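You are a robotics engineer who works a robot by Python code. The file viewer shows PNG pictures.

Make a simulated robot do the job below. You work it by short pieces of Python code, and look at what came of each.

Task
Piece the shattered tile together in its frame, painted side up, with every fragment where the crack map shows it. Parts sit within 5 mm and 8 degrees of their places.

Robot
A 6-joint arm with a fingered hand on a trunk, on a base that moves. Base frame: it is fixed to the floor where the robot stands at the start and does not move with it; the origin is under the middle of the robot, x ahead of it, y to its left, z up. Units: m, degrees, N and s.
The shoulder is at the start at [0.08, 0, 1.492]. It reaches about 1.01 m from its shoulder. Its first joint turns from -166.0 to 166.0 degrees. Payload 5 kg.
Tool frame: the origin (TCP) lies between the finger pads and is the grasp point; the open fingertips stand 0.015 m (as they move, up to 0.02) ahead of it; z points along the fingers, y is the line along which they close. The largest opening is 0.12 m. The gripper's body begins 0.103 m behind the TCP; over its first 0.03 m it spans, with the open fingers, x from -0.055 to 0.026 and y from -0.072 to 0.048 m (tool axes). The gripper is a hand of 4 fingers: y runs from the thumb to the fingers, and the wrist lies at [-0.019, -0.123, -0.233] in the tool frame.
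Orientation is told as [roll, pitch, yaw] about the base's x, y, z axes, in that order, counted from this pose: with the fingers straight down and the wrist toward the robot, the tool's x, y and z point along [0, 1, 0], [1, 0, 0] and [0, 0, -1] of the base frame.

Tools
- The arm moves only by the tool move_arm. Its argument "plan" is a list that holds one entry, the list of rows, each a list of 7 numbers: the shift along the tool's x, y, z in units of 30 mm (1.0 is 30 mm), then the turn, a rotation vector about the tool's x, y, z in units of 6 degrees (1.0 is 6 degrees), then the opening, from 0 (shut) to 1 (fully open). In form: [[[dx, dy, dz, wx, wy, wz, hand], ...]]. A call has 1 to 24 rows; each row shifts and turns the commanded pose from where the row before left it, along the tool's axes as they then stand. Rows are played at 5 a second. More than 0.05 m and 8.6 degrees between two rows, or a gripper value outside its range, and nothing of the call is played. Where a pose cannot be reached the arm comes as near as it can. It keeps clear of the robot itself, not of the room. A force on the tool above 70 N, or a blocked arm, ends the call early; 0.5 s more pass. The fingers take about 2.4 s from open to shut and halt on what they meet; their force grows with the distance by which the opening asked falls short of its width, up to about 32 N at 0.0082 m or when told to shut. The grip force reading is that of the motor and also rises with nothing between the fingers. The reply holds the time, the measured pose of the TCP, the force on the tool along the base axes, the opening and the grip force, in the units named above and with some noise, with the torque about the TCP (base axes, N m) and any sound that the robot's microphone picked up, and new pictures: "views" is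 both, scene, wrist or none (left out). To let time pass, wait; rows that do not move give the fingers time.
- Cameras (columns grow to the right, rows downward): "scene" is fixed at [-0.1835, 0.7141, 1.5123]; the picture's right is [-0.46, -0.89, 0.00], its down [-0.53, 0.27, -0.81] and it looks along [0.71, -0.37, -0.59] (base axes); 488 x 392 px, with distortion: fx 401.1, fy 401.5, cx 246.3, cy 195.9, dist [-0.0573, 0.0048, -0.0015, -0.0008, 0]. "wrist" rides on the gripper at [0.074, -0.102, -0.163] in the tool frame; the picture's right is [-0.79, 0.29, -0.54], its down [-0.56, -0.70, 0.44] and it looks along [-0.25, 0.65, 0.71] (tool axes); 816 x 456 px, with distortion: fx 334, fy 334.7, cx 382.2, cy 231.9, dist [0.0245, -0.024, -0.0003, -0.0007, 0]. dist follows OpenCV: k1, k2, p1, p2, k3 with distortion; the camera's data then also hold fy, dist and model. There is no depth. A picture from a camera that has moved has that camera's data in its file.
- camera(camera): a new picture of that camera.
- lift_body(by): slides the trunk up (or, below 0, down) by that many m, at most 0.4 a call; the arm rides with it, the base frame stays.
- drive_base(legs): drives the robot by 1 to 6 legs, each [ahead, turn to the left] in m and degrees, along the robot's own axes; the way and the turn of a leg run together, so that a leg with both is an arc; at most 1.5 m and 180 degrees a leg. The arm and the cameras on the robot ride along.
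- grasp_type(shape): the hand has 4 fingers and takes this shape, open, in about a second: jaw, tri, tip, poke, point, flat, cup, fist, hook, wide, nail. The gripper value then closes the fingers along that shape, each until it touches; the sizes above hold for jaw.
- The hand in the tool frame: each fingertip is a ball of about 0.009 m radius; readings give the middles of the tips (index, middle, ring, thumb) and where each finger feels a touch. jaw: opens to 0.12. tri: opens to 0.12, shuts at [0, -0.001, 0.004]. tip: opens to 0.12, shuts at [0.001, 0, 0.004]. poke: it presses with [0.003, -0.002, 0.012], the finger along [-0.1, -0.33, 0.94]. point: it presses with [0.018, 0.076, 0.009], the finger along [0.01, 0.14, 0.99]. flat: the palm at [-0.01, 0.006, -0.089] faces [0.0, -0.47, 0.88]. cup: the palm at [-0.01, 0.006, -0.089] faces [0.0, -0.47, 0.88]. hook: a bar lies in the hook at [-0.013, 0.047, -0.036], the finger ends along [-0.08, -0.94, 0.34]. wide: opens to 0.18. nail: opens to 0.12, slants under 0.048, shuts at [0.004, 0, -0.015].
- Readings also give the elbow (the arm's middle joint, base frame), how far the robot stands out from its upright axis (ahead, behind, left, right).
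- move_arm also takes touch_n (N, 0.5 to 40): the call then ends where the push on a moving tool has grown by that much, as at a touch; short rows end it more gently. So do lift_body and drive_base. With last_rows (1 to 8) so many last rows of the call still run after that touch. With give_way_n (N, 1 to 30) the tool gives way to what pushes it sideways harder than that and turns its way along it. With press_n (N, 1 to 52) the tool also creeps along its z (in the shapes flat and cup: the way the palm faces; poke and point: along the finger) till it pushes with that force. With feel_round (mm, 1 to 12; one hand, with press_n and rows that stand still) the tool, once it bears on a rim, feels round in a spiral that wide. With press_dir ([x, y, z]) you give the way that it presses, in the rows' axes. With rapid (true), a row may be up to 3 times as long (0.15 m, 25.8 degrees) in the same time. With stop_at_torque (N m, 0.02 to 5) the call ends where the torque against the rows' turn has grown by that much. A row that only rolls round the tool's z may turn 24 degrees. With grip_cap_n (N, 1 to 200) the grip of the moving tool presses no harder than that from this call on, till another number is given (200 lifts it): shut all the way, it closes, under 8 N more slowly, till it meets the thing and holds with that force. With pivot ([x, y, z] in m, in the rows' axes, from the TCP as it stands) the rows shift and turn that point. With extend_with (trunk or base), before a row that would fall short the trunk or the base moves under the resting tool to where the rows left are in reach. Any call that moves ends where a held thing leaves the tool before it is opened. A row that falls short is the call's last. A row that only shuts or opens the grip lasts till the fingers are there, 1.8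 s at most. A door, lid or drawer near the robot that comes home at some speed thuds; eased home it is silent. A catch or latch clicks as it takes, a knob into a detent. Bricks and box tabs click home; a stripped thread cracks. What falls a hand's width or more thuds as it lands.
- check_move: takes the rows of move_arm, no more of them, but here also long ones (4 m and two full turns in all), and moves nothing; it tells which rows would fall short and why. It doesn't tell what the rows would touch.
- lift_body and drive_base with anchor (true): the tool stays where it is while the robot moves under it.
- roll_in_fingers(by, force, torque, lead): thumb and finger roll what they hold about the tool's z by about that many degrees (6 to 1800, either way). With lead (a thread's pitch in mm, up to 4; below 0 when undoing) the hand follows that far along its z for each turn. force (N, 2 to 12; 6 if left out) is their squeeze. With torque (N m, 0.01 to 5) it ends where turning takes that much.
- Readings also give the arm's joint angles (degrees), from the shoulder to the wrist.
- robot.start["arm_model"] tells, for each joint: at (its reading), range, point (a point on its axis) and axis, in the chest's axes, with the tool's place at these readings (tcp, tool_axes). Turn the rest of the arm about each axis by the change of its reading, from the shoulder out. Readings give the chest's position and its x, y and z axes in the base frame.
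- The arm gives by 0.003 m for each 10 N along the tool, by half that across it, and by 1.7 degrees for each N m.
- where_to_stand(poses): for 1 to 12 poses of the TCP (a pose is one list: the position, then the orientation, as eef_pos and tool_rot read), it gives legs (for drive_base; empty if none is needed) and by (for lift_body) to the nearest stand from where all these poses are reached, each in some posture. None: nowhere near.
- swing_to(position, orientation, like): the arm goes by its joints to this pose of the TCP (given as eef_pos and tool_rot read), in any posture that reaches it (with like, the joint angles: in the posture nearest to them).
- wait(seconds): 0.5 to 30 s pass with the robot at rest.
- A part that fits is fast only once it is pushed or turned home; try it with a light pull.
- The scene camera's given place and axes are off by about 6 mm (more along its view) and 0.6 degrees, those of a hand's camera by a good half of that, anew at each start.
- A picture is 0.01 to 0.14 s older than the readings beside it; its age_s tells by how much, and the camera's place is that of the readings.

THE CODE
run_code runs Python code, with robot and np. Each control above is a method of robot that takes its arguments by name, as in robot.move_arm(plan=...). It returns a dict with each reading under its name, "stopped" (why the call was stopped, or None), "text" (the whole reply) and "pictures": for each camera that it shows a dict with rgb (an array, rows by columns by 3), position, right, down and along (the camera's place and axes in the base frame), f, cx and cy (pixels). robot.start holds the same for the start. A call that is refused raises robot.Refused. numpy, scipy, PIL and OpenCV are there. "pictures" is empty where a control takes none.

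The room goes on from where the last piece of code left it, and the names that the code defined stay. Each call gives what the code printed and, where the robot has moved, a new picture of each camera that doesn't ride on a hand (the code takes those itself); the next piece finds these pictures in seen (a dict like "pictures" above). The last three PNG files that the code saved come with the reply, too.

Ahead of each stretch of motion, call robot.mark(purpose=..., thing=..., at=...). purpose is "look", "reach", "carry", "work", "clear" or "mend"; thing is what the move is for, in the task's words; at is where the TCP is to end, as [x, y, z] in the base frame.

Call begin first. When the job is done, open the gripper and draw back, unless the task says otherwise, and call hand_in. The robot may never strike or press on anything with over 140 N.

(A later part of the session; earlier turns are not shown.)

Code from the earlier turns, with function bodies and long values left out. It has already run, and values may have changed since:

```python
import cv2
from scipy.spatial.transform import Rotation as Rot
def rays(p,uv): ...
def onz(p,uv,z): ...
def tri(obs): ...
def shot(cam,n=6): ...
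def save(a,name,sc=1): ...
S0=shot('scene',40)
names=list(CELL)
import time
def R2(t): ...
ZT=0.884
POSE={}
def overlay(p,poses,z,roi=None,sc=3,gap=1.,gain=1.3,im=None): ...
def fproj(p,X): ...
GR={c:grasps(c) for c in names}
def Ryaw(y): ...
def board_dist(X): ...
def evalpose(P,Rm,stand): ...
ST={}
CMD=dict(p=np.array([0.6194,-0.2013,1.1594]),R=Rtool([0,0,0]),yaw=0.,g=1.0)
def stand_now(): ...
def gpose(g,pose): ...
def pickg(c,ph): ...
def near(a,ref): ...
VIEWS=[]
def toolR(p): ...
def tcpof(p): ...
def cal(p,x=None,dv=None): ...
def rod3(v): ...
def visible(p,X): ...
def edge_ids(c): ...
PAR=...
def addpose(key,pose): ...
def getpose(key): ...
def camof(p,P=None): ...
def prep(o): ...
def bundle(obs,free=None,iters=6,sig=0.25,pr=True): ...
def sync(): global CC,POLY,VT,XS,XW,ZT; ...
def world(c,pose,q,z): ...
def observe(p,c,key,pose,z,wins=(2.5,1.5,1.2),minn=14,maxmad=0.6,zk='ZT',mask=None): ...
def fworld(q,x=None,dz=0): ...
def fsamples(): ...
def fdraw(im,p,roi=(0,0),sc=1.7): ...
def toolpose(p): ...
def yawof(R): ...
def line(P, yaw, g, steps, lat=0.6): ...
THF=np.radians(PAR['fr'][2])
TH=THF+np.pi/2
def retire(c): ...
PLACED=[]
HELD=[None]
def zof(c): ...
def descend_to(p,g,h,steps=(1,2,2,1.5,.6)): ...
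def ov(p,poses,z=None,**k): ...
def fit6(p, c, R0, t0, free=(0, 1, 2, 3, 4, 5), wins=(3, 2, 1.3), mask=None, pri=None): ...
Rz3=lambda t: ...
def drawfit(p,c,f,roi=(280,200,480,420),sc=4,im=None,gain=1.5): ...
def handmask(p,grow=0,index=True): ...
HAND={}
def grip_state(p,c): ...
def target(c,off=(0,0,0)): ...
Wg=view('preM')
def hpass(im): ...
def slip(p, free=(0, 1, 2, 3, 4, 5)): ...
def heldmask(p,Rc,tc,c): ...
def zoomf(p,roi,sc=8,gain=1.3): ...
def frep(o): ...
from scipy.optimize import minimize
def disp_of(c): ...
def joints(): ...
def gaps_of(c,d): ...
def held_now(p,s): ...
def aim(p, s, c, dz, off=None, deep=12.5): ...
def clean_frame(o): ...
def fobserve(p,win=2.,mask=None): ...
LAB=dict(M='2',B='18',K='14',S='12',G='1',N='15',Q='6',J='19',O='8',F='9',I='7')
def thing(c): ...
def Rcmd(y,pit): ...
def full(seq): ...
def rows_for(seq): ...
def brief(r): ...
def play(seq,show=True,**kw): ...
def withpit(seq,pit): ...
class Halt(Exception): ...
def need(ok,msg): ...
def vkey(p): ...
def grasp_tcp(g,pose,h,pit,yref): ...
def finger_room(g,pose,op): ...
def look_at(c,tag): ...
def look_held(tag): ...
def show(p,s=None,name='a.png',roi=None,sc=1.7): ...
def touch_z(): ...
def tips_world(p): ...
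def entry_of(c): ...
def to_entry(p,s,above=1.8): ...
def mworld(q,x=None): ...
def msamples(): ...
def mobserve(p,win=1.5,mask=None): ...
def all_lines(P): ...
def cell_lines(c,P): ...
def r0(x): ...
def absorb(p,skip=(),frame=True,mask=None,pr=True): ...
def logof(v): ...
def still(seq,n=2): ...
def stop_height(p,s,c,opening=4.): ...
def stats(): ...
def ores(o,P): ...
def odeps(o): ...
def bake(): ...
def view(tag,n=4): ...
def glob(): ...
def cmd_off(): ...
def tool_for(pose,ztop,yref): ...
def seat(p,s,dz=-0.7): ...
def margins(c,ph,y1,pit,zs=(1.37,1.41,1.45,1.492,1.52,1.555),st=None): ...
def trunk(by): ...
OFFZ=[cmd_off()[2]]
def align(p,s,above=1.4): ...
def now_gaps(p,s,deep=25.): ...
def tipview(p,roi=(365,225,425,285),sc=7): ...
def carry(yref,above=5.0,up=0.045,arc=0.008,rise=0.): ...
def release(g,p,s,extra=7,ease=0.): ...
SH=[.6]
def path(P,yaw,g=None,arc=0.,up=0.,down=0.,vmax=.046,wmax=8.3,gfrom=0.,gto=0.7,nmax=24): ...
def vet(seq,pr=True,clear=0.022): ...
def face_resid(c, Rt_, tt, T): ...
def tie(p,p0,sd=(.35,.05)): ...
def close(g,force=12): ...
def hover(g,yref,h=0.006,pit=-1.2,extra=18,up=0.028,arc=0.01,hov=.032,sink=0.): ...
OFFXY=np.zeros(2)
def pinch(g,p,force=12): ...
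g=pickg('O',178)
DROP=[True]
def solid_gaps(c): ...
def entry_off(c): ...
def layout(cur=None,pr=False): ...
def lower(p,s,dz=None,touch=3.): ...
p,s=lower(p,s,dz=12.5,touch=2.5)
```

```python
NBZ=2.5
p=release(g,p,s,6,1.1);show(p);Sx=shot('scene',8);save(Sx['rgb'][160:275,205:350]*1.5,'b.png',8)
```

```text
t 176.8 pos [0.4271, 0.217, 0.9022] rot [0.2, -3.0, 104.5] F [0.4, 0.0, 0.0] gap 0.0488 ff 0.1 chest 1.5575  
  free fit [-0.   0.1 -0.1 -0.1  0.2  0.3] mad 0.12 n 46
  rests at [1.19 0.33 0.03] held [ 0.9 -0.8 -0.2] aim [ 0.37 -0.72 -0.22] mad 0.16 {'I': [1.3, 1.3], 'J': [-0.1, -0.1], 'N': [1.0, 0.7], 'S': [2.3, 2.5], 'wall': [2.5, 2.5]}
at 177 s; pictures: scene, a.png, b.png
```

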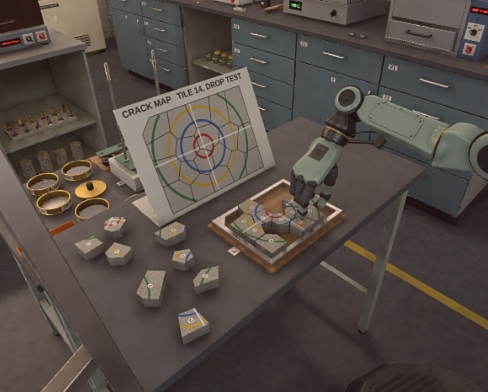

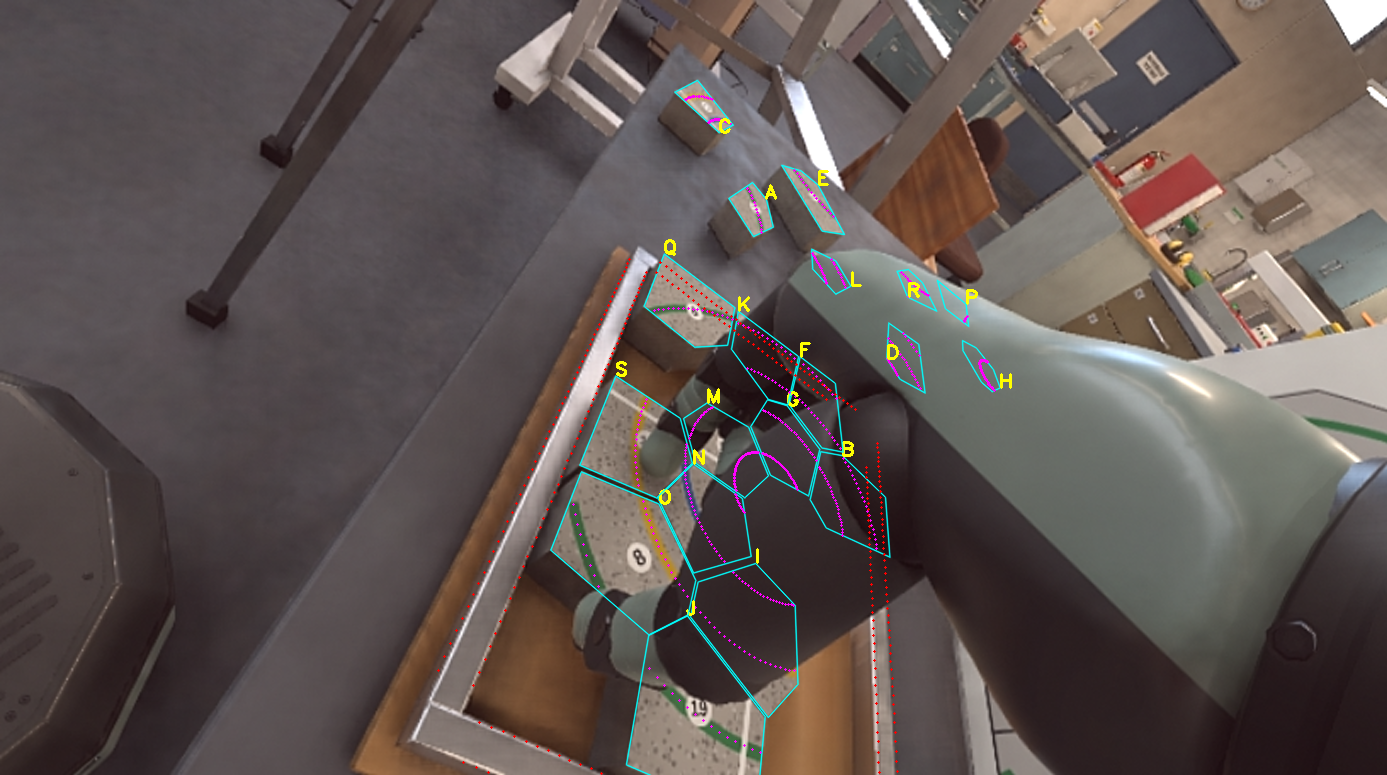

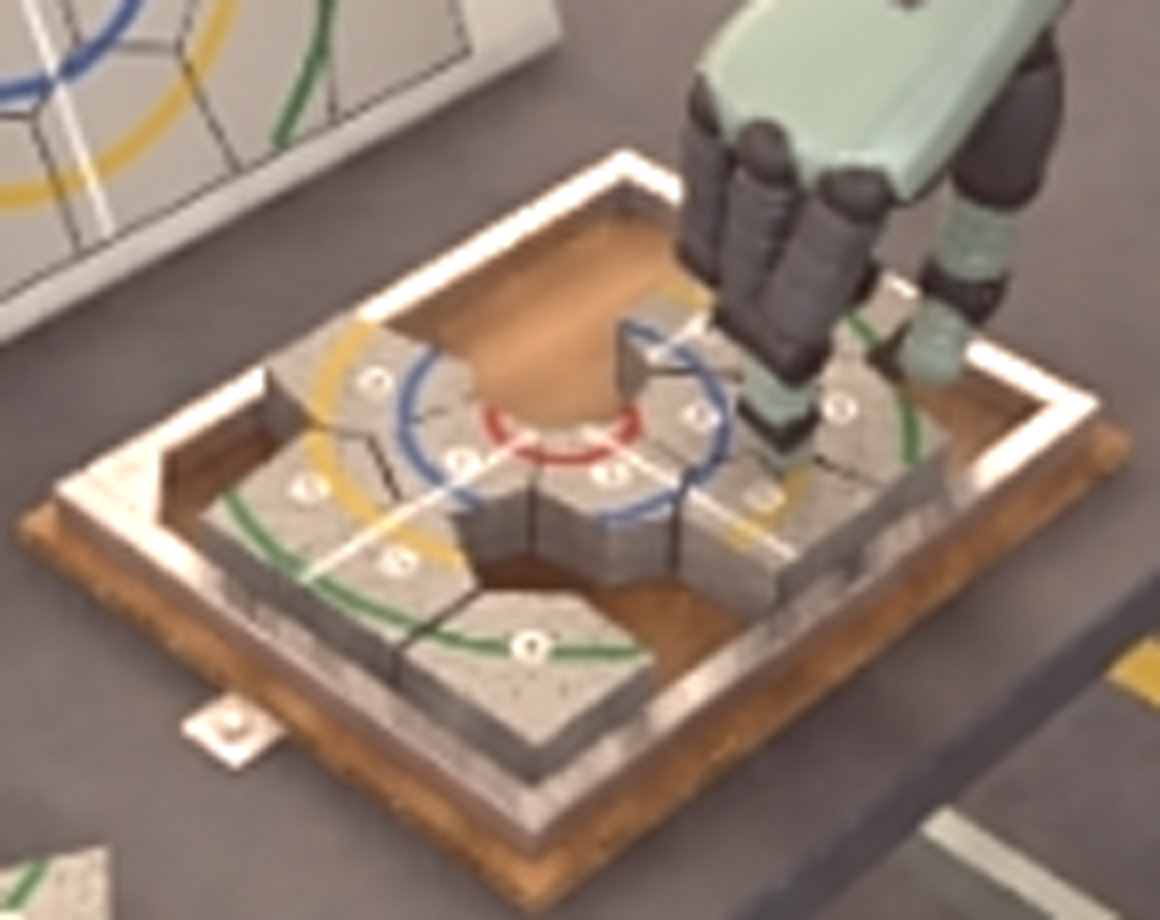

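```python
glob()
V={v['tag']:v for v in VIEWS};px=lambda a:(np.array(a,float)+.5)/1.7-.5
for tag,pts in (('preQ',[(138,366),(217,180)]),('preO',[(207,315),(276,155)]),('preJ',[(113,252),(142,65)])): print(tag,onz(camof(V[tag]),px(pts),0.015).round(2).tolist())
# ladder: rung ends seen from several places
print(tri([(camof(V['preQ']),px((772,97))),(camof(V['preS']),px((848,125))),(camof(V['preO']),px((778,75))),(camof(V['preI']),px((1180,285)))]))
print(tri([(camof(V['preQ']),px((935,117))),(camof(V['preS']),px((1012,130)))]))
def line3(obs):
    Ns=[];ds=[]
    for p_,a,b in obs:
        d=rays(p_,[a,b]);n=np.cross(d[0],d[1]);n/=np.linalg.norm(n);Ns.append(n);ds.append(n@p_['position'])
    out=[]
    for z in (0,.4,.86,1.1,1.4): 
        Nn=np.array(Ns);out.append(np.r_[np.linalg.lstsq(Nn[:,:2],np.array(ds)-Nn[:,2]*z,rcond=None)[0],z].round(2).tolist())
    return out
print('ladder rail',line3([(camof(S0),(10,188),(135,390)),(camof(V['preQ']),px((865,245)),px((1060,10))),(camof(V['preO']),px((868,195)),px((1020,10)))]))
print('tripod leg',line3([(camof(V['preQ']),px((142,355)),px((345,10))),(camof(V['preJ']),px((115,245)),px((190,20))),(camof(V['preI']),px((610,270)),px((1000,50)))]))
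print('table',onz(camof(S0),[[426,169],[298,117],[52,233]],ZT-.026).round(2).tolist(),onz(camof(V['preO']),px([(672,57),(180,770)]),ZT-.026).round(2).tolist())
save(V['preI']['rgb']*1.3,'a.png',1.7)
```

```text
XW [ 2.01  4.06 -0.78 -0.33 -0.05  0.  ] ZT [876.2] ZF [885.] sc [-0.35] fr [475.43 285.35 -73.37 870.43] {'M': [0.3, -0.4, -0.2], 'B': [1.5, -0.6, 0.3], 'F': [-0.4, 0.7, -0.0], 'G': [0.2, -0.2, -0.6], 'K': [0.7, 1.0, 0.4], 'Q': [0.1, -0.6, 0.1], 'S': [0.5, -1.0, -0.3], 'J': [0.1, -0.7, 0.0], 'I': [1.1, 0.2, 0.2], 'N': [0.0, -1.8, -0.5], 'O': [1.1, 0.3, 0.1]}
  least gap of the open places {'A': 1.3, 'H': 1.2, 'C': 1.3, 'D': 1.3, 'E': 1.1, 'L': 1.6, 'P': 1.3, 'R': 1.4}
preQ [[-0.19, 0.55, 0.01], [-0.48, 0.9, 0.01]]
preO [[-0.2, 0.55, 0.01], [-0.48, 0.92, 0.01]]
preJ [[-0.2, 0.56, 0.01], [-0.48, 0.91, 0.01]]
(array([0.32704701, 0.57711208, 0.98214144]), [np.float64(31.122207769108513), np.float64(25.318417874161224), np.float64(30.051542317226772), np.float64(82.8589364160025)])
(array([0.39083196, 0.89207117, 0.9852341 ]), [np.float64(3.639064990901729), np.float64(3.4276734462027485)])
ladder rail [[0.6, 0.72, 0.0], [0.53, 0.75, 0.4], [0.44, 0.78, 0.86], [0.39, 0.79, 1.1], [0.34, 0.81, 1.4]]
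tripod leg [[-0.15, 0.47, 0.0], [-0.14, 0.64, 0.4], [-0.13, 0.83, 0.86], [-0.12, 0.93, 1.1], [-0.11, 1.06, 1.4]]
table [[0.47, -0.24, 0.85], [0.96, -0.09, 0.85], [0.7, 0.8, 0.85]] [[0.19, 0.72, 0.85], [0.38, 0.1, 0.85]]
at 177 s; pictures: a.png
```

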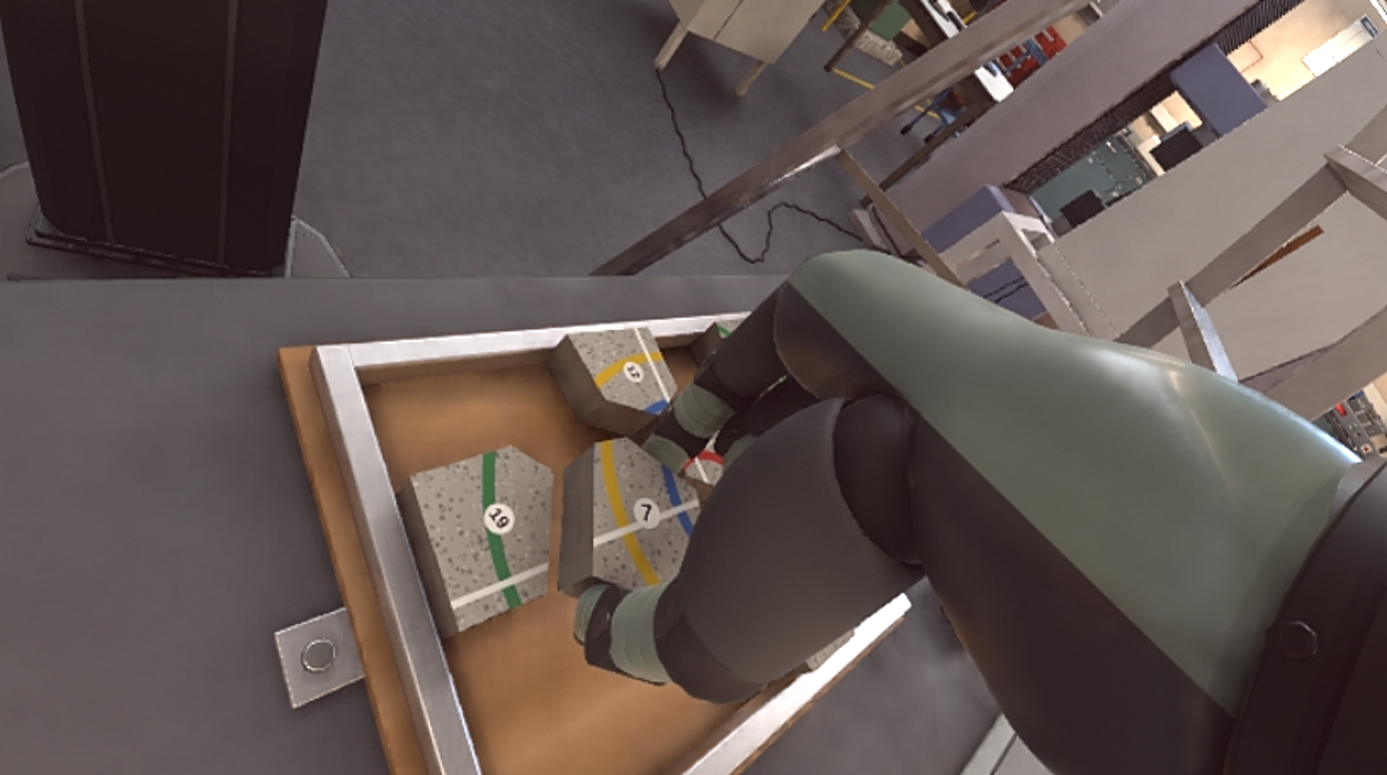

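```python
LAD=np.array(line3([(camof(S0),(10,195),(133,390)),(camof(V['preQ']),px((865,245)),px((1060,10))),(camof(V['preO']),px((868,195)),px((1020,10)))]))
def drawline(im,p,A,B,sc,col=(255,0,0)):
    c=camof(p);X=A+(B-A)*np.linspace(0,1,60)[:,None];X=X[visible(c,X)]
    if len(X):
        for u in (fproj(c,X)+.5)*sc-.5: cv2.circle(im,tuple(np.round(u).astype(int)),2,col,-1)
ims=[]
for t in ('preK','preJ','preI','preS'):
    im=overlay(V[t],{},ZT,None,1);drawline(im,V[t],LAD[1],LAD[4],1);ims.append(im)
save(np.vstack([np.hstack(ims[:2]),np.hstack(ims[2:])]),'a.png')
im=overlay(S0,{},ZT,(0,0,250,392),3,gain=1.6);drawline(im,S0,LAD[1],LAD[4],3);save(im,'b.png')
```

```text
at 177 s; pictures: a.png, b.png
```

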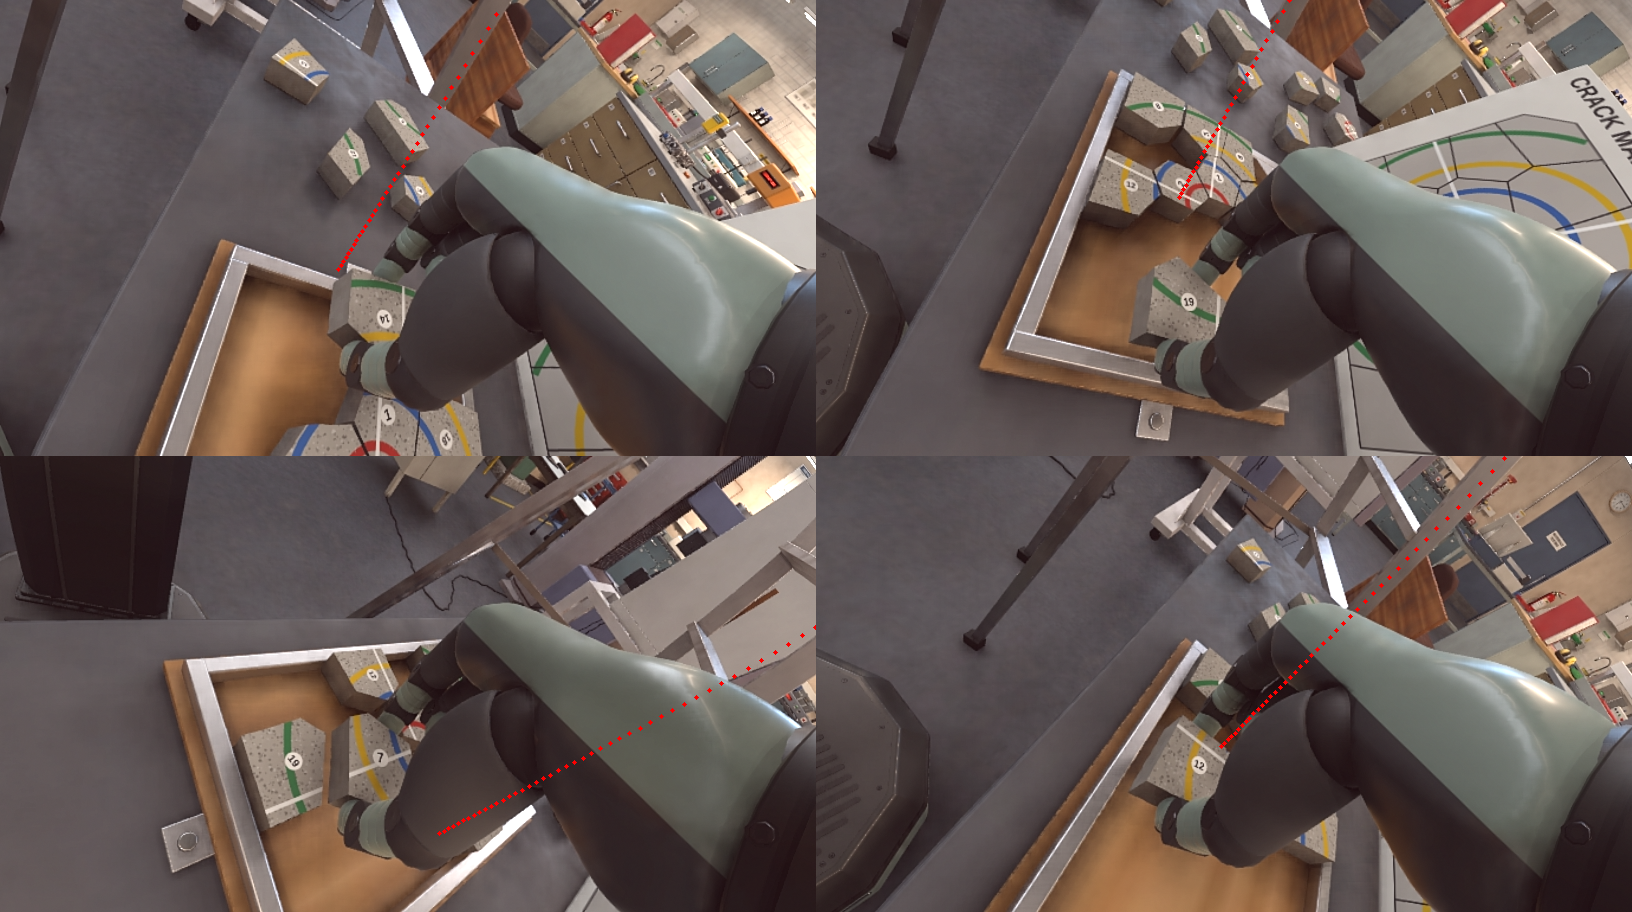

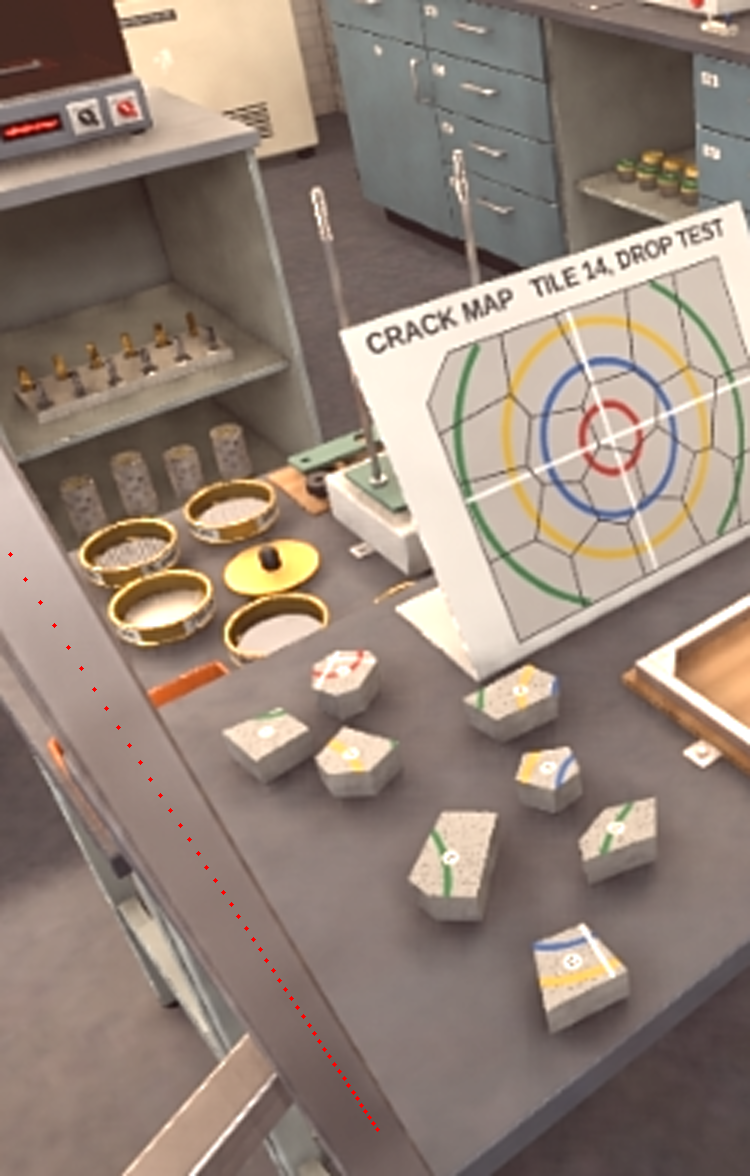

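```python
LA,LB=LAD[1]+[0,.005,0],LAD[4]+[0,.005,0]
def seg_dist(X,A,B):
    t=np.clip(((X-A)@(B-A))/((B-A)@(B-A)),0,1);return np.linalg.norm(X-A-t[...,None]*(B-A),axis=-1)
_bd=board_dist
def board_dist(X): return np.minimum(_bd(X),seg_dist(X,LA,LB)-.035)
def Rfull(y,pit,rol):
    y=np.atleast_1d(y).astype(float);n=len(y);return Ryaw(y)@Rot.from_euler('XY',np.c_[np.broadcast_to(pit,n),np.broadcast_to(rol,n)],degrees=True).as_matrix()
ZZ=np.array([1.27,1.32,1.37,1.42,1.47,1.52,1.557])
def cands(c):
    gs={}
    for g_ in GR[c]:
        if g_['cost']<3.8 and (g_['ph'] not in gs or g_['cost']<gs[g_['ph']]['cost']): gs[g_['ph']]=g_
    return [(g_,g_['ph']+k,r_) for g_ in gs.values() for k in (0,180) for r_ in (-30,-20,-10,0,10,20,30)]
CAND={c:cands(c) for c in 'ACDEHLPR'}
def evalc(c,st):
    C_=CAND[c];ph=np.array([x[1] for x in C_]);ro=np.array([x[2] for x in C_]);out=[]
    for xy,z,th,up in ((POSE[c][:2],.877,POSE[c][2],.035),(target(c)[:2],.900,THF,.025)):
        Rm=Rfull(np.degrees(th)+ph,-1.,ro);P=np.tile(np.r_[xy,z],(len(ph),1));S_=[]
        for zs in ZZ:
            a=evalpose(P,Rm,(*st,zs));b=evalpose(P+[0,0,up],Rm,(*st,zs));S_.append(np.minimum(np.minimum(a[0],b[0]),np.minimum(a[1],b[1])*200)-100*(a[3][:,2]<.97))
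        out.append(np.array(S_))
    m=np.minimum(out[0].max(0),out[1].max(0));same=np.minimum(out[0],out[1]).max(0)
    cost=np.array([x[0]['cost']+(x[0]['an']/12)**2 for x in C_])+(ro/15)**2+np.maximum(0,7-m)**2*.25+1.0*(same<5)+100*(m<3.5)
    return cost,m,out
def bestc(c,st,n=1):
    cost,m,out=evalc(c,st);res=[];seen_=set()
    for i in np.argsort(cost):
        g_,ph,ro=CAND[c][i];k=(g_['ed'],ph//90,ro)
        if k in seen_: continue
        seen_.add(k);res.append((round(cost[i],1),c,ph,ro,'an%.0f'%g_['an'],round(near(np.degrees(POSE[c][2])+ph,40)),round(near(np.degrees(THF)+ph,30)),out[0][:,i].round().astype(int).tolist(),out[1][:,i].round().astype(int).tolist()))
        if len(res)==n: break
    return res
THF=np.radians(PAR['fr'][2]);t0=time.time();R_=[]
for x in (-.05,0,.05,.1):
    for y in (0,.06,.12,.18,.24):
        u=x*np.cos(TH)+y*np.sin(TH)
        if u>.135 or np.hypot(x+.19,y-.55)<.42: continue
        for hd in (20,55):
            b={c:bestc(c,(x,y,hd))[0][0] for c in 'HPR'};R_.append((sum(b.values()),x,y,hd,b))
R_.sort(key=lambda r:r[0]);print(time.time()-t0)
for r_ in R_[:10]: print(r_)
for c in 'ACDEL':
    for b in bestc(c,(0,0,0),2): print(b)
```

```text
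17.974851608276367
(np.float64(13.1), 0, 0, 55, {'H': np.float64(6.3), 'P': np.float64(4.7), 'R': np.float64(2.1)})
(np.float64(13.2), -0.05, 0.12, 55, {'H': np.float64(7.3), 'P': np.float64(5.3), 'R': np.float64(0.6)})
(np.float64(15.5), -0.05, 0.06, 55, {'H': np.float64(10.0), 'P': np.float64(3.9), 'R': np.float64(1.6)})
(np.float64(17.8), -0.05, 0.12, 20, {'H': np.float64(8.1), 'P': np.float64(9.1), 'R': np.float64(0.6)})
(np.float64(17.8), 0.05, 0, 55, {'H': np.float64(8.5), 'P': np.float64(6.1), 'R': np.float64(3.2)})
(np.float64(18.299999999999997), 0, 0.06, 20, {'H': np.float64(9.2), 'P': np.float64(6.1), 'R': np.float64(3.0)})
(np.float64(18.7), 0.1, 0, 20, {'H': np.float64(7.5), 'P': np.float64(5.7), 'R': np.float64(5.5)})
(np.float64(19.7), 0.1, 0, 55, {'H': np.float64(9.1), 'P': np.float64(6.1), 'R': np.float64(4.5)})
(np.float64(19.8), 0.05, 0, 20, {'H': np.float64(9.4), 'P': np.float64(5.2), 'R': np.float64(5.2)})
(np.float64(21.800000000000004), 0, 0.06, 55, {'H': np.float64(9.9), 'P': np.float64(10.3), 'R': np.float64(1.6)})
(np.float64(1.0), 'A', 94, 0, 'an4', -5, 21, [-99, 6, 11, 17, 23, 30, 24], [-89, -84, 16, 16, 16, 16, 16])
(np.float64(1.4), 'A', 94, -10, 'an4', -5, 21, [-103, 2, 7, 12, 19, 19, 7], [-90, -84, 16, 16, 16, 16, 16])
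(np.float64(0.5), 'C', 88, -10, 'an2', 182, 15, [-5, -1, 5, 7, -99, -99, -99], [-93, -86, 16, 16, 16, 16, 16])
(np.float64(1.8), 'C', 88, -20, 'an2', 182, 15, [-2, 2, 7, 13, 10, -99, -99], [-93, -86, 16, 16, 16, 16, 16])
(np.float64(0.7), 'D', 90, 0, 'an7', 115, 17, [8, 8, 5, -99, -99, -99, -99], [-92, -84, 17, 17, 17, 17, 17])
(np.float64(0.7), 'D', 94, -10, 'an4', 119, 21, [9, 9, 9, 9, -12, -99, -99], [-92, -84, 17, 17, 17, 17, 17])
(np.float64(0.4), 'E', 176, 0, 'an5', 57, 103, [-88, 12, 12, 12, 12, 12, 6], [-110, -5, 0, 6, 12, 18, 21])
(np.float64(0.6), 'E', 92, 10, 'an3', -27, 19, [8, 8, 8, 6, -99, -99, -99], [-91, -83, -82, 18, 18, 18, 18])
(np.float64(3.8), 'L', 238, 0, 'an15', 74, 165, [-80, 20, 20, 20, 20, 20, 20], [-129, -24, -19, -14, -7, 0, 6])
(np.float64(3.8), 'L', 238, -10, 'an15', 74, 165, [-78, 22, 22, 22, 22, 22, 22], [-124, -20, -16, -11, -5, 2, 7])
at 177 s; pictures: none, as the robot has not moved
```

```python
for st in [(0,0,45),(0,0,60),(0,0,80),(0.0,0.04,60)]:
    print(st)
    for c in 'HPRACDEL':
        for b in bestc(c,st,2 if c in 'HPRL' else 1): print('  ',*b)
```

```text
(0, 0, 45)
   5.8 H 228 0 an11 14 155 [6, -7, -99, -99, -99, -99, -99] [-30, -26, -21, -15, -8, -1, 6]
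   110.8 H 252 -10 an15 38 179 [7, 0, -99, -99, -99, -99, -99] [-36, -31, -26, -20, -13, -5, 2]
   4.7 P 172 20 an8 14 99 [8, 7, -99, -99, -99, -99, -99] [-125, -122, -17, -12, -6, 0, 5]
   6.1 P 176 10 an11 18 103 [4, -14, -99, -99, -99, -99, -99] [-124, -120, -15, -10, -4, 2, 7]
   2.8 R 2 10 an9 44 -71 [15, 15, 15, 15, -2, -99, -99] [-125, -121, -16, -11, -5, 1, 6]
   3.0 R 358 20 an4 40 -75 [11, 11, 11, 11, -2, -99, -99] [-121, -117, -12, -7, -1, 5, 9]
   1.0 A 94 0 an4 -5 21 [-100, -95, 11, 17, 23, 30, 33] [-90, -84, 16, 16, 16, 16, 16]
   0.5 C 88 -10 an2 182 15 [-12, -8, -3, 3, 10, -14, -99] [-92, -85, 16, 16, 16, 16, 16]
   0.3 D 94 0 an4 119 21 [8, 8, 8, -11, -99, -99, -99] [-92, -84, 17, 17, 17, 17, 17]
   0.4 E 176 0 an5 57 103 [-88, 12, 12, 12, 12, 12, 12] [-112, -7, -2, 3, 9, 15, 20]
   4.3 L 132 0 an18 -32 59 [-3, 2, 7, 13, 13, 6, -99] [-98, -90, -81, 27, 33, 33, 33]
   4.7 L 132 -10 an18 -32 59 [-6, -2, 4, 8, -1, -99, -99] [-96, -86, -81, 24, 31, 35, 35]
(0, 0, 60)
   8.6 H 226 0 an14 12 153 [4, -13, -99, -99, -99, -99, -99] [-29, -25, -20, -14, -7, 1, 4]
   117.5 H 252 -20 an15 38 179 [2, -99, -99, -99, -99, -99, -99] [-33, -28, -24, -18, -11, -3, 0]
   4.5 P 172 20 an8 14 99 [8, 6, -99, -99, -99, -99, -99] [-125, -122, -17, -12, -6, 0, 5]
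   6.1 P 176 10 an11 18 103 [4, -14, -99, -99, -99, -99, -99] [-124, -120, -15, -10, -4, 2, 7]
   2.0 R 358 10 an4 40 -75 [14, 14, 14, 14, -1, -99, -99] [-125, -121, -17, -11, -5, 1, 6]
   2.0 R 0 10 an6 42 -73 [15, 15, 15, 15, -2, -99, -99] [-124, -120, -16, -10, -4, 2, 7]
   1.0 A 94 0 an4 -5 21 [-100, -94, 12, 18, 24, 31, 33] [-89, -84, 16, 16, 16, 16, 16]
   0.5 C 88 -10 an2 182 15 [-13, -9, -4, 2, 9, -11, -99] [-91, -84, 16, 16, 16, 16, 16]
   0.3 D 92 0 an4 117 19 [8, 8, 8, -99, -99, -99, -99] [-91, -83, 17, 17, 17, 17, 17]
   0.4 E 176 0 an5 57 103 [-88, 12, 12, 12, 12, 12, 12] [-112, -7, -2, 3, 9, 16, 21]
   4.3 L 132 0 an18 -32 59 [-2, 2, 8, 13, 13, 8, -99] [-98, -90, -82, 27, 33, 33, 33]
   4.7 L 132 -10 an18 -32 59 [-5, -1, 4, 8, 2, -99, -99] [-95, -86, -80, 26, 32, 35, 35]
(0, 0, 80)
   122.0 H 250 -10 an18 36 177 [-1, -99, -99, -99, -99, -99, -99] [-34, -29, -23, -17, -9, 0, -99]
   125.5 H 174 30 an13 -40 101 [-1, -99, -99, -99, -99, -99, -99] [-16, -12, -7, 0, -7, -99, -99]
   3.8 P 172 20 an8 14 99 [8, -2, -99, -99, -99, -99, -99] [-125, -21, -16, -11, -5, 1, 7]
   7.8 P 180 20 an16 22 107 [7, -6, -99, -99, -99, -99, -99] [-128, -24, -20, -14, -8, -1, 5]
   1.6 R 358 10 an4 40 -75 [14, 14, 14, 10, -99, -99, -99] [-123, -119, -14, -9, -3, 3, 8]
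   2.0 R 0 10 an6 42 -73 [15, 15, 15, 9, -99, -99, -99] [-122, -118, -13, -8, -2, 4, 9]
   1.0 A 94 0 an4 -5 21 [-98, -92, 14, 20, 26, 33, 33] [-87, -84, 16, 16, 16, 16, 16]
   0.5 C 88 -10 an2 182 15 [-14, -10, -4, 2, 9, -99, -99] [-89, -84, 16, 16, 16, 16, 16]
   0.7 D 94 -10 an4 119 21 [9, 9, 9, 6, -99, -99, -99] [-89, -83, 17, 17, 17, 17, 17]
   0.4 E 176 0 an5 57 103 [-88, 12, 12, 12, 12, 12, 12] [-10, -6, -1, 5, 11, 18, 13]
   4.3 L 132 0 an18 -32 59 [0, 4, 10, 13, 13, 6, -99] [-97, -89, 18, 26, 33, 33, 33]
   4.7 L 132 -10 an18 -32 59 [-3, 1, 7, 8, -2, -99, -99] [-95, -86, -77, 29, 35, 35, 35]
(0.0, 0.04, 60)
   7.6 H 226 0 an14 12 153 [6, 6, 3, -99, -99, -99, -99] [-33, -28, -23, -17, -10, -2, 4]
   7.7 H 224 -10 an17 10 151 [6, -8, -99, -99, -99, -99, -99] [-128, -24, -19, -14, -7, -1, 5]
   6.1 P 176 10 an11 18 103 [4, 4, 4, -99, -99, -99, -99] [-127, -123, -18, -13, -7, -1, 4]
   7.7 P 168 20 an14 10 95 [7, 7, 7, -3, -99, -99, -99] [-126, -123, -18, -13, -7, -1, 4]
   1.6 R 358 10 an4 40 -75 [14, 14, 14, 14, 14, -3, -99] [-124, -120, -15, -10, -4, 2, 7]
   2.0 R 0 10 an6 42 -73 [15, 15, 15, 15, 15, -5, -99] [-124, -119, -14, -9, -3, 3, 8]
   1.0 A 94 0 an4 -5 21 [-101, -95, 11, 17, 24, 30, 33] [-90, -84, 16, 16, 16, 16, 16]
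   0.5 C 88 -10 an2 182 15 [-18, -13, -8, -3, 4, 11, -3] [-92, -84, 16, 16, 16, 16, 16]
   0.3 D 94 0 an4 119 21 [7, 8, 8, 4, -99, -99, -99] [-92, -84, 17, 17, 17, 17, 17]
   0.4 E 176 0 an5 57 103 [-88, -88, 12, 12, 12, 12, 12] [-114, -10, -5, 1, 7, 13, 19]
   4.3 L 132 0 an18 -32 59 [-104, 1, 6, 11, 13, 13, 12] [-100, -92, -84, 24, 32, 33, 33]
   4.7 L 132 -10 an18 -32 59 [-8, -3, 2, 7, 8, 5, -99] [-97, -88, -82, 23, 29, 35, 35]
at 177 s; pictures: none, as the robot has not moved
```

```python
def L2(l): l=np.atleast_1d(np.array(l,float));return l if len(l)==2 else np.r_[l[0],0.]
CMD['pit']=L2(CMD['pit'])
def Rcmd(y,lean):
    y=np.atleast_1d(y);lean=np.array(lean,float)
    if lean.ndim<2: lean=np.tile(L2(lean),(len(y),1))
    return Rfull(y,lean[:,0],lean[:,1])
def full(seq): return [(s[0],s[1],s[2],L2(s[3]) if len(s)==4 else CMD['pit']) for s in seq]
def withpit(seq,pit):
    n=len(seq);p0=CMD['pit'];return [(*s[:3],p0+(L2(pit)-p0)*float(np.clip((i-1)/max(n-4,1),0,1))) for i,s in enumerate(seq)]
def tips_world(p):
    tp,Rt=toolpose(p);T=touch_z();W=tp+T@Rt.T;d=W[0]-W[1];d[2]=0;d/=np.linalg.norm(d);return W+np.outer([.0062,-.0075],d)
def rowturn(seq): return max(np.linalg.norm(r[3:6])*6 for r in rows_for(seq))
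def hover(g,yref,h=0.006,pit=-1.2,extra=18,up=0.028,arc=0.01,hov=.032,sink=0.):
    c=g['c'];g.update(h=h,pit=L2(pit));room=finger_room(g,POSE[c],g['w']+extra);need(room[0]>2,'no finger room %s'%(room,))
    P,y=grasp_tcp(g,POSE[c],h,g['pit'],yref);off=np.r_[OFFXY,OFFZ[0]]
    mk=lambda wm:withpit(path(P+off+[0,0,hov+sink],y,(g['w']+extra)/120,up=up,down=0 if sink else 0.012,arc=arc,gfrom=.25,gto=.8,wmax=wm),pit)
    for wm in (8.3,7.5,6.5,5.5,4.5):
        seq=mk(wm)
        if rowturn(seq)<8.55: break
    for wm in (9.5,10.5,11.5,13):
        if len(seq)<=23: break
        seq=mk(wm)
    seq=seq if sink else still(seq,1);need(vet(seq),'path to hover')
    robot.mark(purpose='reach',thing=thing(c),at=P.round(3).tolist());r=play(seq,False,**(dict(rapid=True) if rowturn(seq)>8.55 else {}));need(not r['stopped'],'stopped')
    if sink: trunk(-sink)
    return look_at(c,'hover')
def carry(yref,above=5.0,up=0.045,arc=0.008,rise=0.):
    c=HELD[0];dz=(25+above)/1000;P,y=tool_for(target(c,entry_off(c)),PAR['ZF'][0]/1000+dz,yref)
    robot.mark(purpose='carry',thing=thing(c)+' to its place in the frame',at=(P-[0,0,dz]).round(3).tolist())
    if rise: trunk(rise);up=0;arc=0
    for wm in (8.3,9.3,10.3):
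        seq=still(path(P,y,up=up,down=0.014,arc=arc,wmax=wm))
        if len(seq)<=24: break
    need(vet(seq),'carry path');r=play(seq,False,**(dict(rapid=True) if wm>8.4 else {}));need(not r['stopped'],'stopped')
    return look_held('pre')
LAB.update(A='17',D='4',L='16')
OFFZ[0]=cmd_off()[2];print(OFFZ)
g=pickg('A',92);print(g)
p=hover(g,-5,h=.0040,pit=1.,up=.02,arc=.015);p=pinch(g,p);save(drawfit(p,'A',HAND['f']),'b.png')
p,s=carry(21,above=5);aim(p,s,'A',0,entry_off('A'),25);stop_height(p,s,'A');print(now_gaps(p,s),gaps_of('A',entry_off('A')));show(p,s)
```

```text
[np.float64(0.0026165808173385097)]
{'c': 'A', 'ph': 92, 'mid': array([2.94352681, 1.66954581]), 'w': np.float64(36.47821833649181), 'an': np.float64(6.105842708954666), 'off': np.float64(2.4054796881648444), 'mg': np.float64(8.509714202505933), 'cost': np.float64(0.7593532901525718), 'ed': (np.int64(3), np.int64(1))}
  rows 17 joint margin 20.3 board 0.159 | every row is in reach
  hoverA [ 0.03  0.26 -1.24 -0.07  0.07 -0.01] [('A', 49, 0.19), ('C', 27, 0.43), ('D', 63, 0.21), ('E', 93, 0.2), ('H', 54, 0.17), ('L', 46, 0.12), ('Q', 45, 0.23), ('R', 56, 0.14), ('frame', 32, 0.27), ('map', 366, 0.2)]
  atA [ 0.41 -0.73 -1.01 -0.1   0.03 -0.02] [('A', 36, 0.22), ('C', 26, 0.44), ('D', 63, 0.18), ('E', 93, 0.24), ('H', 17, 0.18), ('L', 46, 0.12), ('Q', 22, 0.37), ('R', 48, 0.14), ('frame', 21, 0.29), ('map', 338, 0.23)]
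  grasp error mm [-0.   0.5 -0. ]
  t 183.6 pos [0.3706, 0.5196, 0.8772] rot [0.0, 1.1, -7.1] F [1.2, -0.9, -0.4] gap 0.0315 ff 12.4 chest 1.558 [[0.0005, 0.018, 0.0052], None, None, [0.0019, -0.0188, 0.0026]] 
in hand A moved [0.96 0.06 0.22] mad 0.25 n 32 top centre in tool [ 3.3 -1.9  0.6] tips under top [4.3 2.1]
  rows 10 joint margin 26.9 board 0.083 | every row is in reach
  preA slip [-0.25  0.36  1.22 -0.82 -1.24  0.12] rms 0.025 [-0.49 -0.05 -0.94 -0.02 -0.05 -0.05] [('D', 63, 0.17), ('F', 47, 0.21), ('G', 29, 0.2), ('H', 32, 0.21), ('K', 25, 0.2), ('L', 46, 0.22), ('R', 22, 0.16), ('frame', 65, 0.11), ('map', 269, 0.15)]
  held: off by [0.4 0.6] mm -0.2 deg; top 29.0 over seat; tilt [-1.3  0.8]
  tips under top [3.7 0.8] must stop 12.9 mm above seat ('F', 'T')
(array([ 0.8,  0.8, -0.1]), {'wall': [2.8, 2.8, 1.5, 1.4, 2.2, 2.1], 'F': [1.4, 1.3], 'B': [2.5, 2.2]}, 'dz 29.0') {'wall': [2.3, 2.2, 1.0, 0.8, 1.5, 1.3], 'F': [2.1, 1.9], 'B': [3.1, 2.7]}
at 186 s; pictures: scene, b.png, a.png
```

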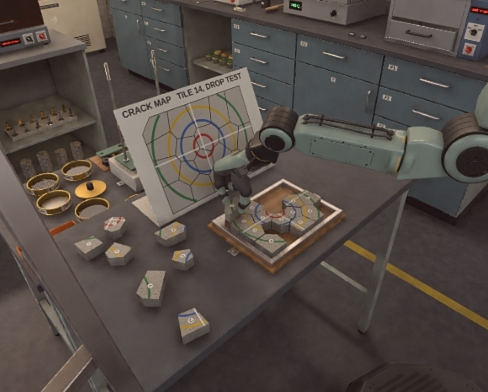

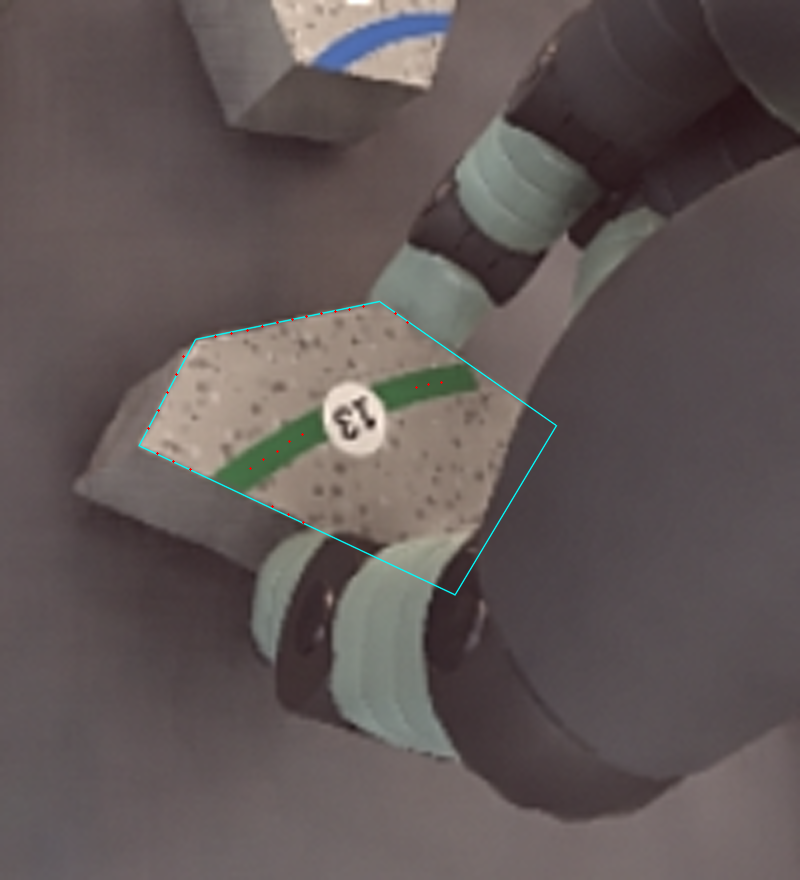

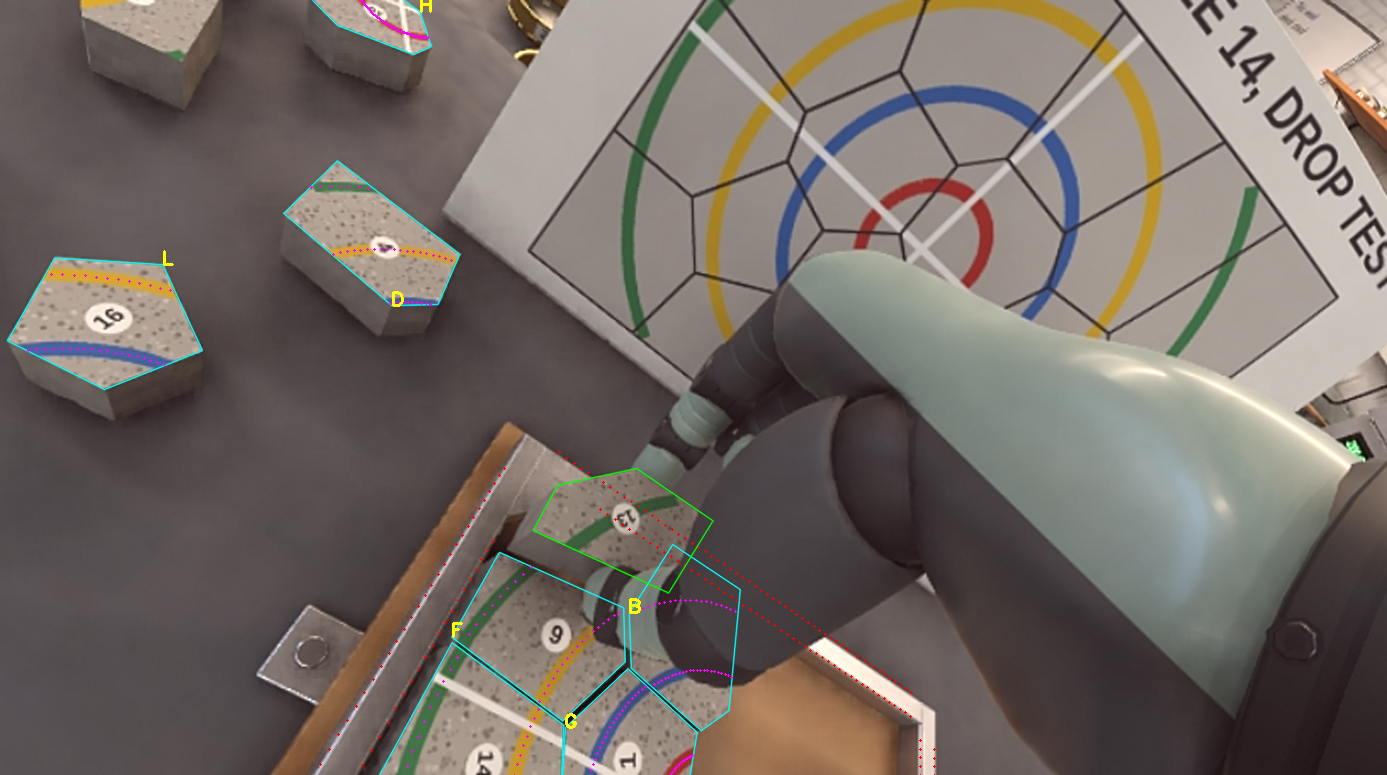

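```python
LAB['A']='13'
def tofr(X): x=PAR['fr'];return (X[:,:2]*1000-x[:2])@R2(np.radians(x[2]))
q=tofr(onz(camof(V['preG']),px([(330,487),(319,588)]),PAR['fr'][3]/1000+.0004));print(q.round(1),(q[:,1]-q[:,0])/2**.5)
q=tofr(onz(camof(Wg),(np.array([(355,470),(692,294)])+.5)/8-.5+[135,125],PAR['fr'][3]/1000+.0004));print(q.round(1),(q[:,1]-q[:,0])/2**.5,'model',(PAR['dims'][0]+PAR['dims'][1]-PAR['dims'][2])/2**.5*(1+PAR['sc'][0]/100)+1.4)
SH[0]=.5
p,s=lower(p,s,dz=12.6,touch=2.5);show(p,s)
```

```text
[[ -97.4   90.1]
 [-119.6   66.6]] [132.59605569 131.69180107]
[[-120.4   66.5]
 [ -96.9   89.9]] [132.14789517 132.08362256] model 132.67417683959255
  tips under top [3.7 0.8] must stop 12.9 mm above seat ('F', 'T')
  entry [ 0.4  1.3 -0.3] {'wall': [2.3, 2.2, 1.0, 0.8, 1.5, 1.3], 'F': [2.1, 1.9], 'B': [3.1, 2.7]} final [ 0.9  0.5 -0.3] {'wall': [2.9, 2.8, 1.9, 1.7, 2.5, 2.3], 'F': [1.2, 1.0], 'B': [2.3, 1.9]}
  held: off by [0.4  0.59] mm -0.2 deg; top 29.0 over seat; tilt [-1.3  0.8]
  held: off by [-0.08 -0.27] mm -0.22 deg; top 29.0 over seat; tilt [-1.3  0.8]
  t 188.8 pos [0.5199, 0.3872, 0.9024] rot [0.1, 0.9, 17.7] F [0.2, 0.5, -0.1] gap 0.0312 ff 12.1 chest 1.5574 [[0.0015, 0.018, 0.0054], None, None, [0.0012, -0.0204, 0.0042]] STOP stopped in row 12: the force on the tool changed by as much as was asked; the commanded pose now lies on the row's line, as far along as the tool got
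  downA slip [-0.18  0.28  1.05 -0.8  -1.1   0.01] rms 0.025 [-0.2   0.73 -0.36  0.02 -0.02 -0.05] [('D', 63, 0.17), ('F', 42, 0.29), ('G', 24, 0.2), ('H', 15, 0.19), ('K', 24, 0.24), ('L', 41, 0.2), ('frame', 62, 0.1), ('map', 271, 0.16)]
  held: off by [-1.15 -0.3 ] mm 0.21 deg; top 14.6 over seat; tilt [-1.2  0.7]
  now (array([ 1.1,  1.8, -0.5]), {'wall': [3.1, 2.9, 0.7, 0.3, 1.7, 1.4], 'F': [2.6, 2.2], 'B': [2.5, 2.0]}, 'dz 14.6')
at 189 s; pictures: scene, a.png
```

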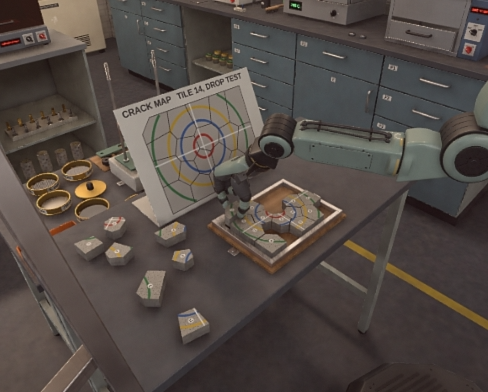

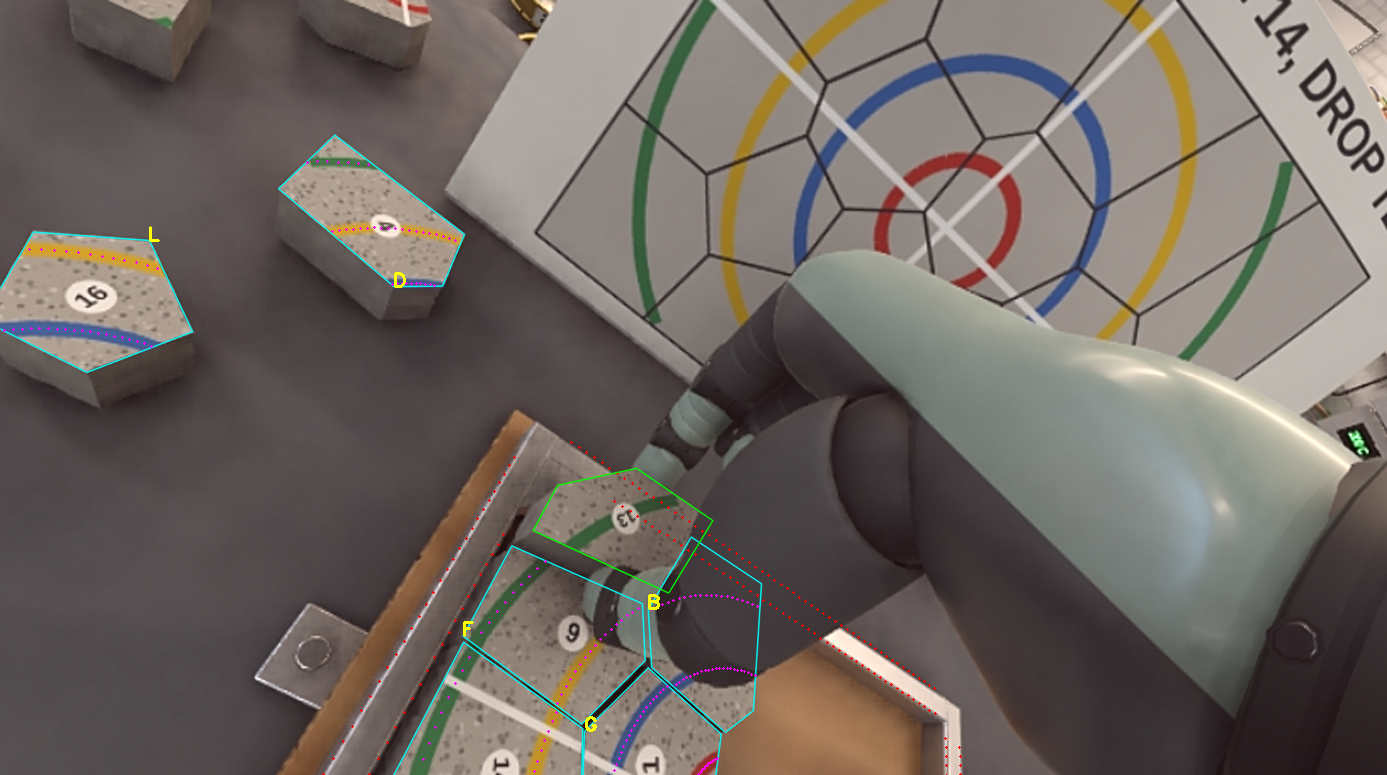

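```python
def nudge(p,s,off,up=1.0):
    c=HELD[0];P,y=aim(p,s,c,0,np.array(off,float),deep=22);P[2]=CMD['p'][2]+up/1000;play([(P,y,0.)]*2,False);p,s=look_held('nudge');print('  now',now_gaps(p,s,22));return p,s
p,s=nudge(p,s,[1.1,0.2,-0.3])
```

```text
held: off by [-1.59 -0.41] mm 0.23 deg; top 14.6 over seat; tilt [-1.2  0.7]
  nudgeA slip [-0.21  0.31  1.11 -0.74 -1.32 -0.04] rms 0.025 [ 0.79 -0.83 -0.87  0.   -0.06  0.08] [('D', 63, 0.18), ('F', 40, 0.39), ('G', 23, 0.2), ('H', 15, 0.15), ('K', 24, 0.3), ('L', 42, 0.24), ('frame', 64, 0.1), ('map', 274, 0.15)]
  now (array([ 1.3,  0.4, -0.5]), {'wall': [3.3, 3.1, 2.0, 1.7, 2.9, 2.6], 'F': [1.2, 0.8], 'B': [2.0, 1.5]}, 'dz 15.0')
at 189 s; pictures: scene
```

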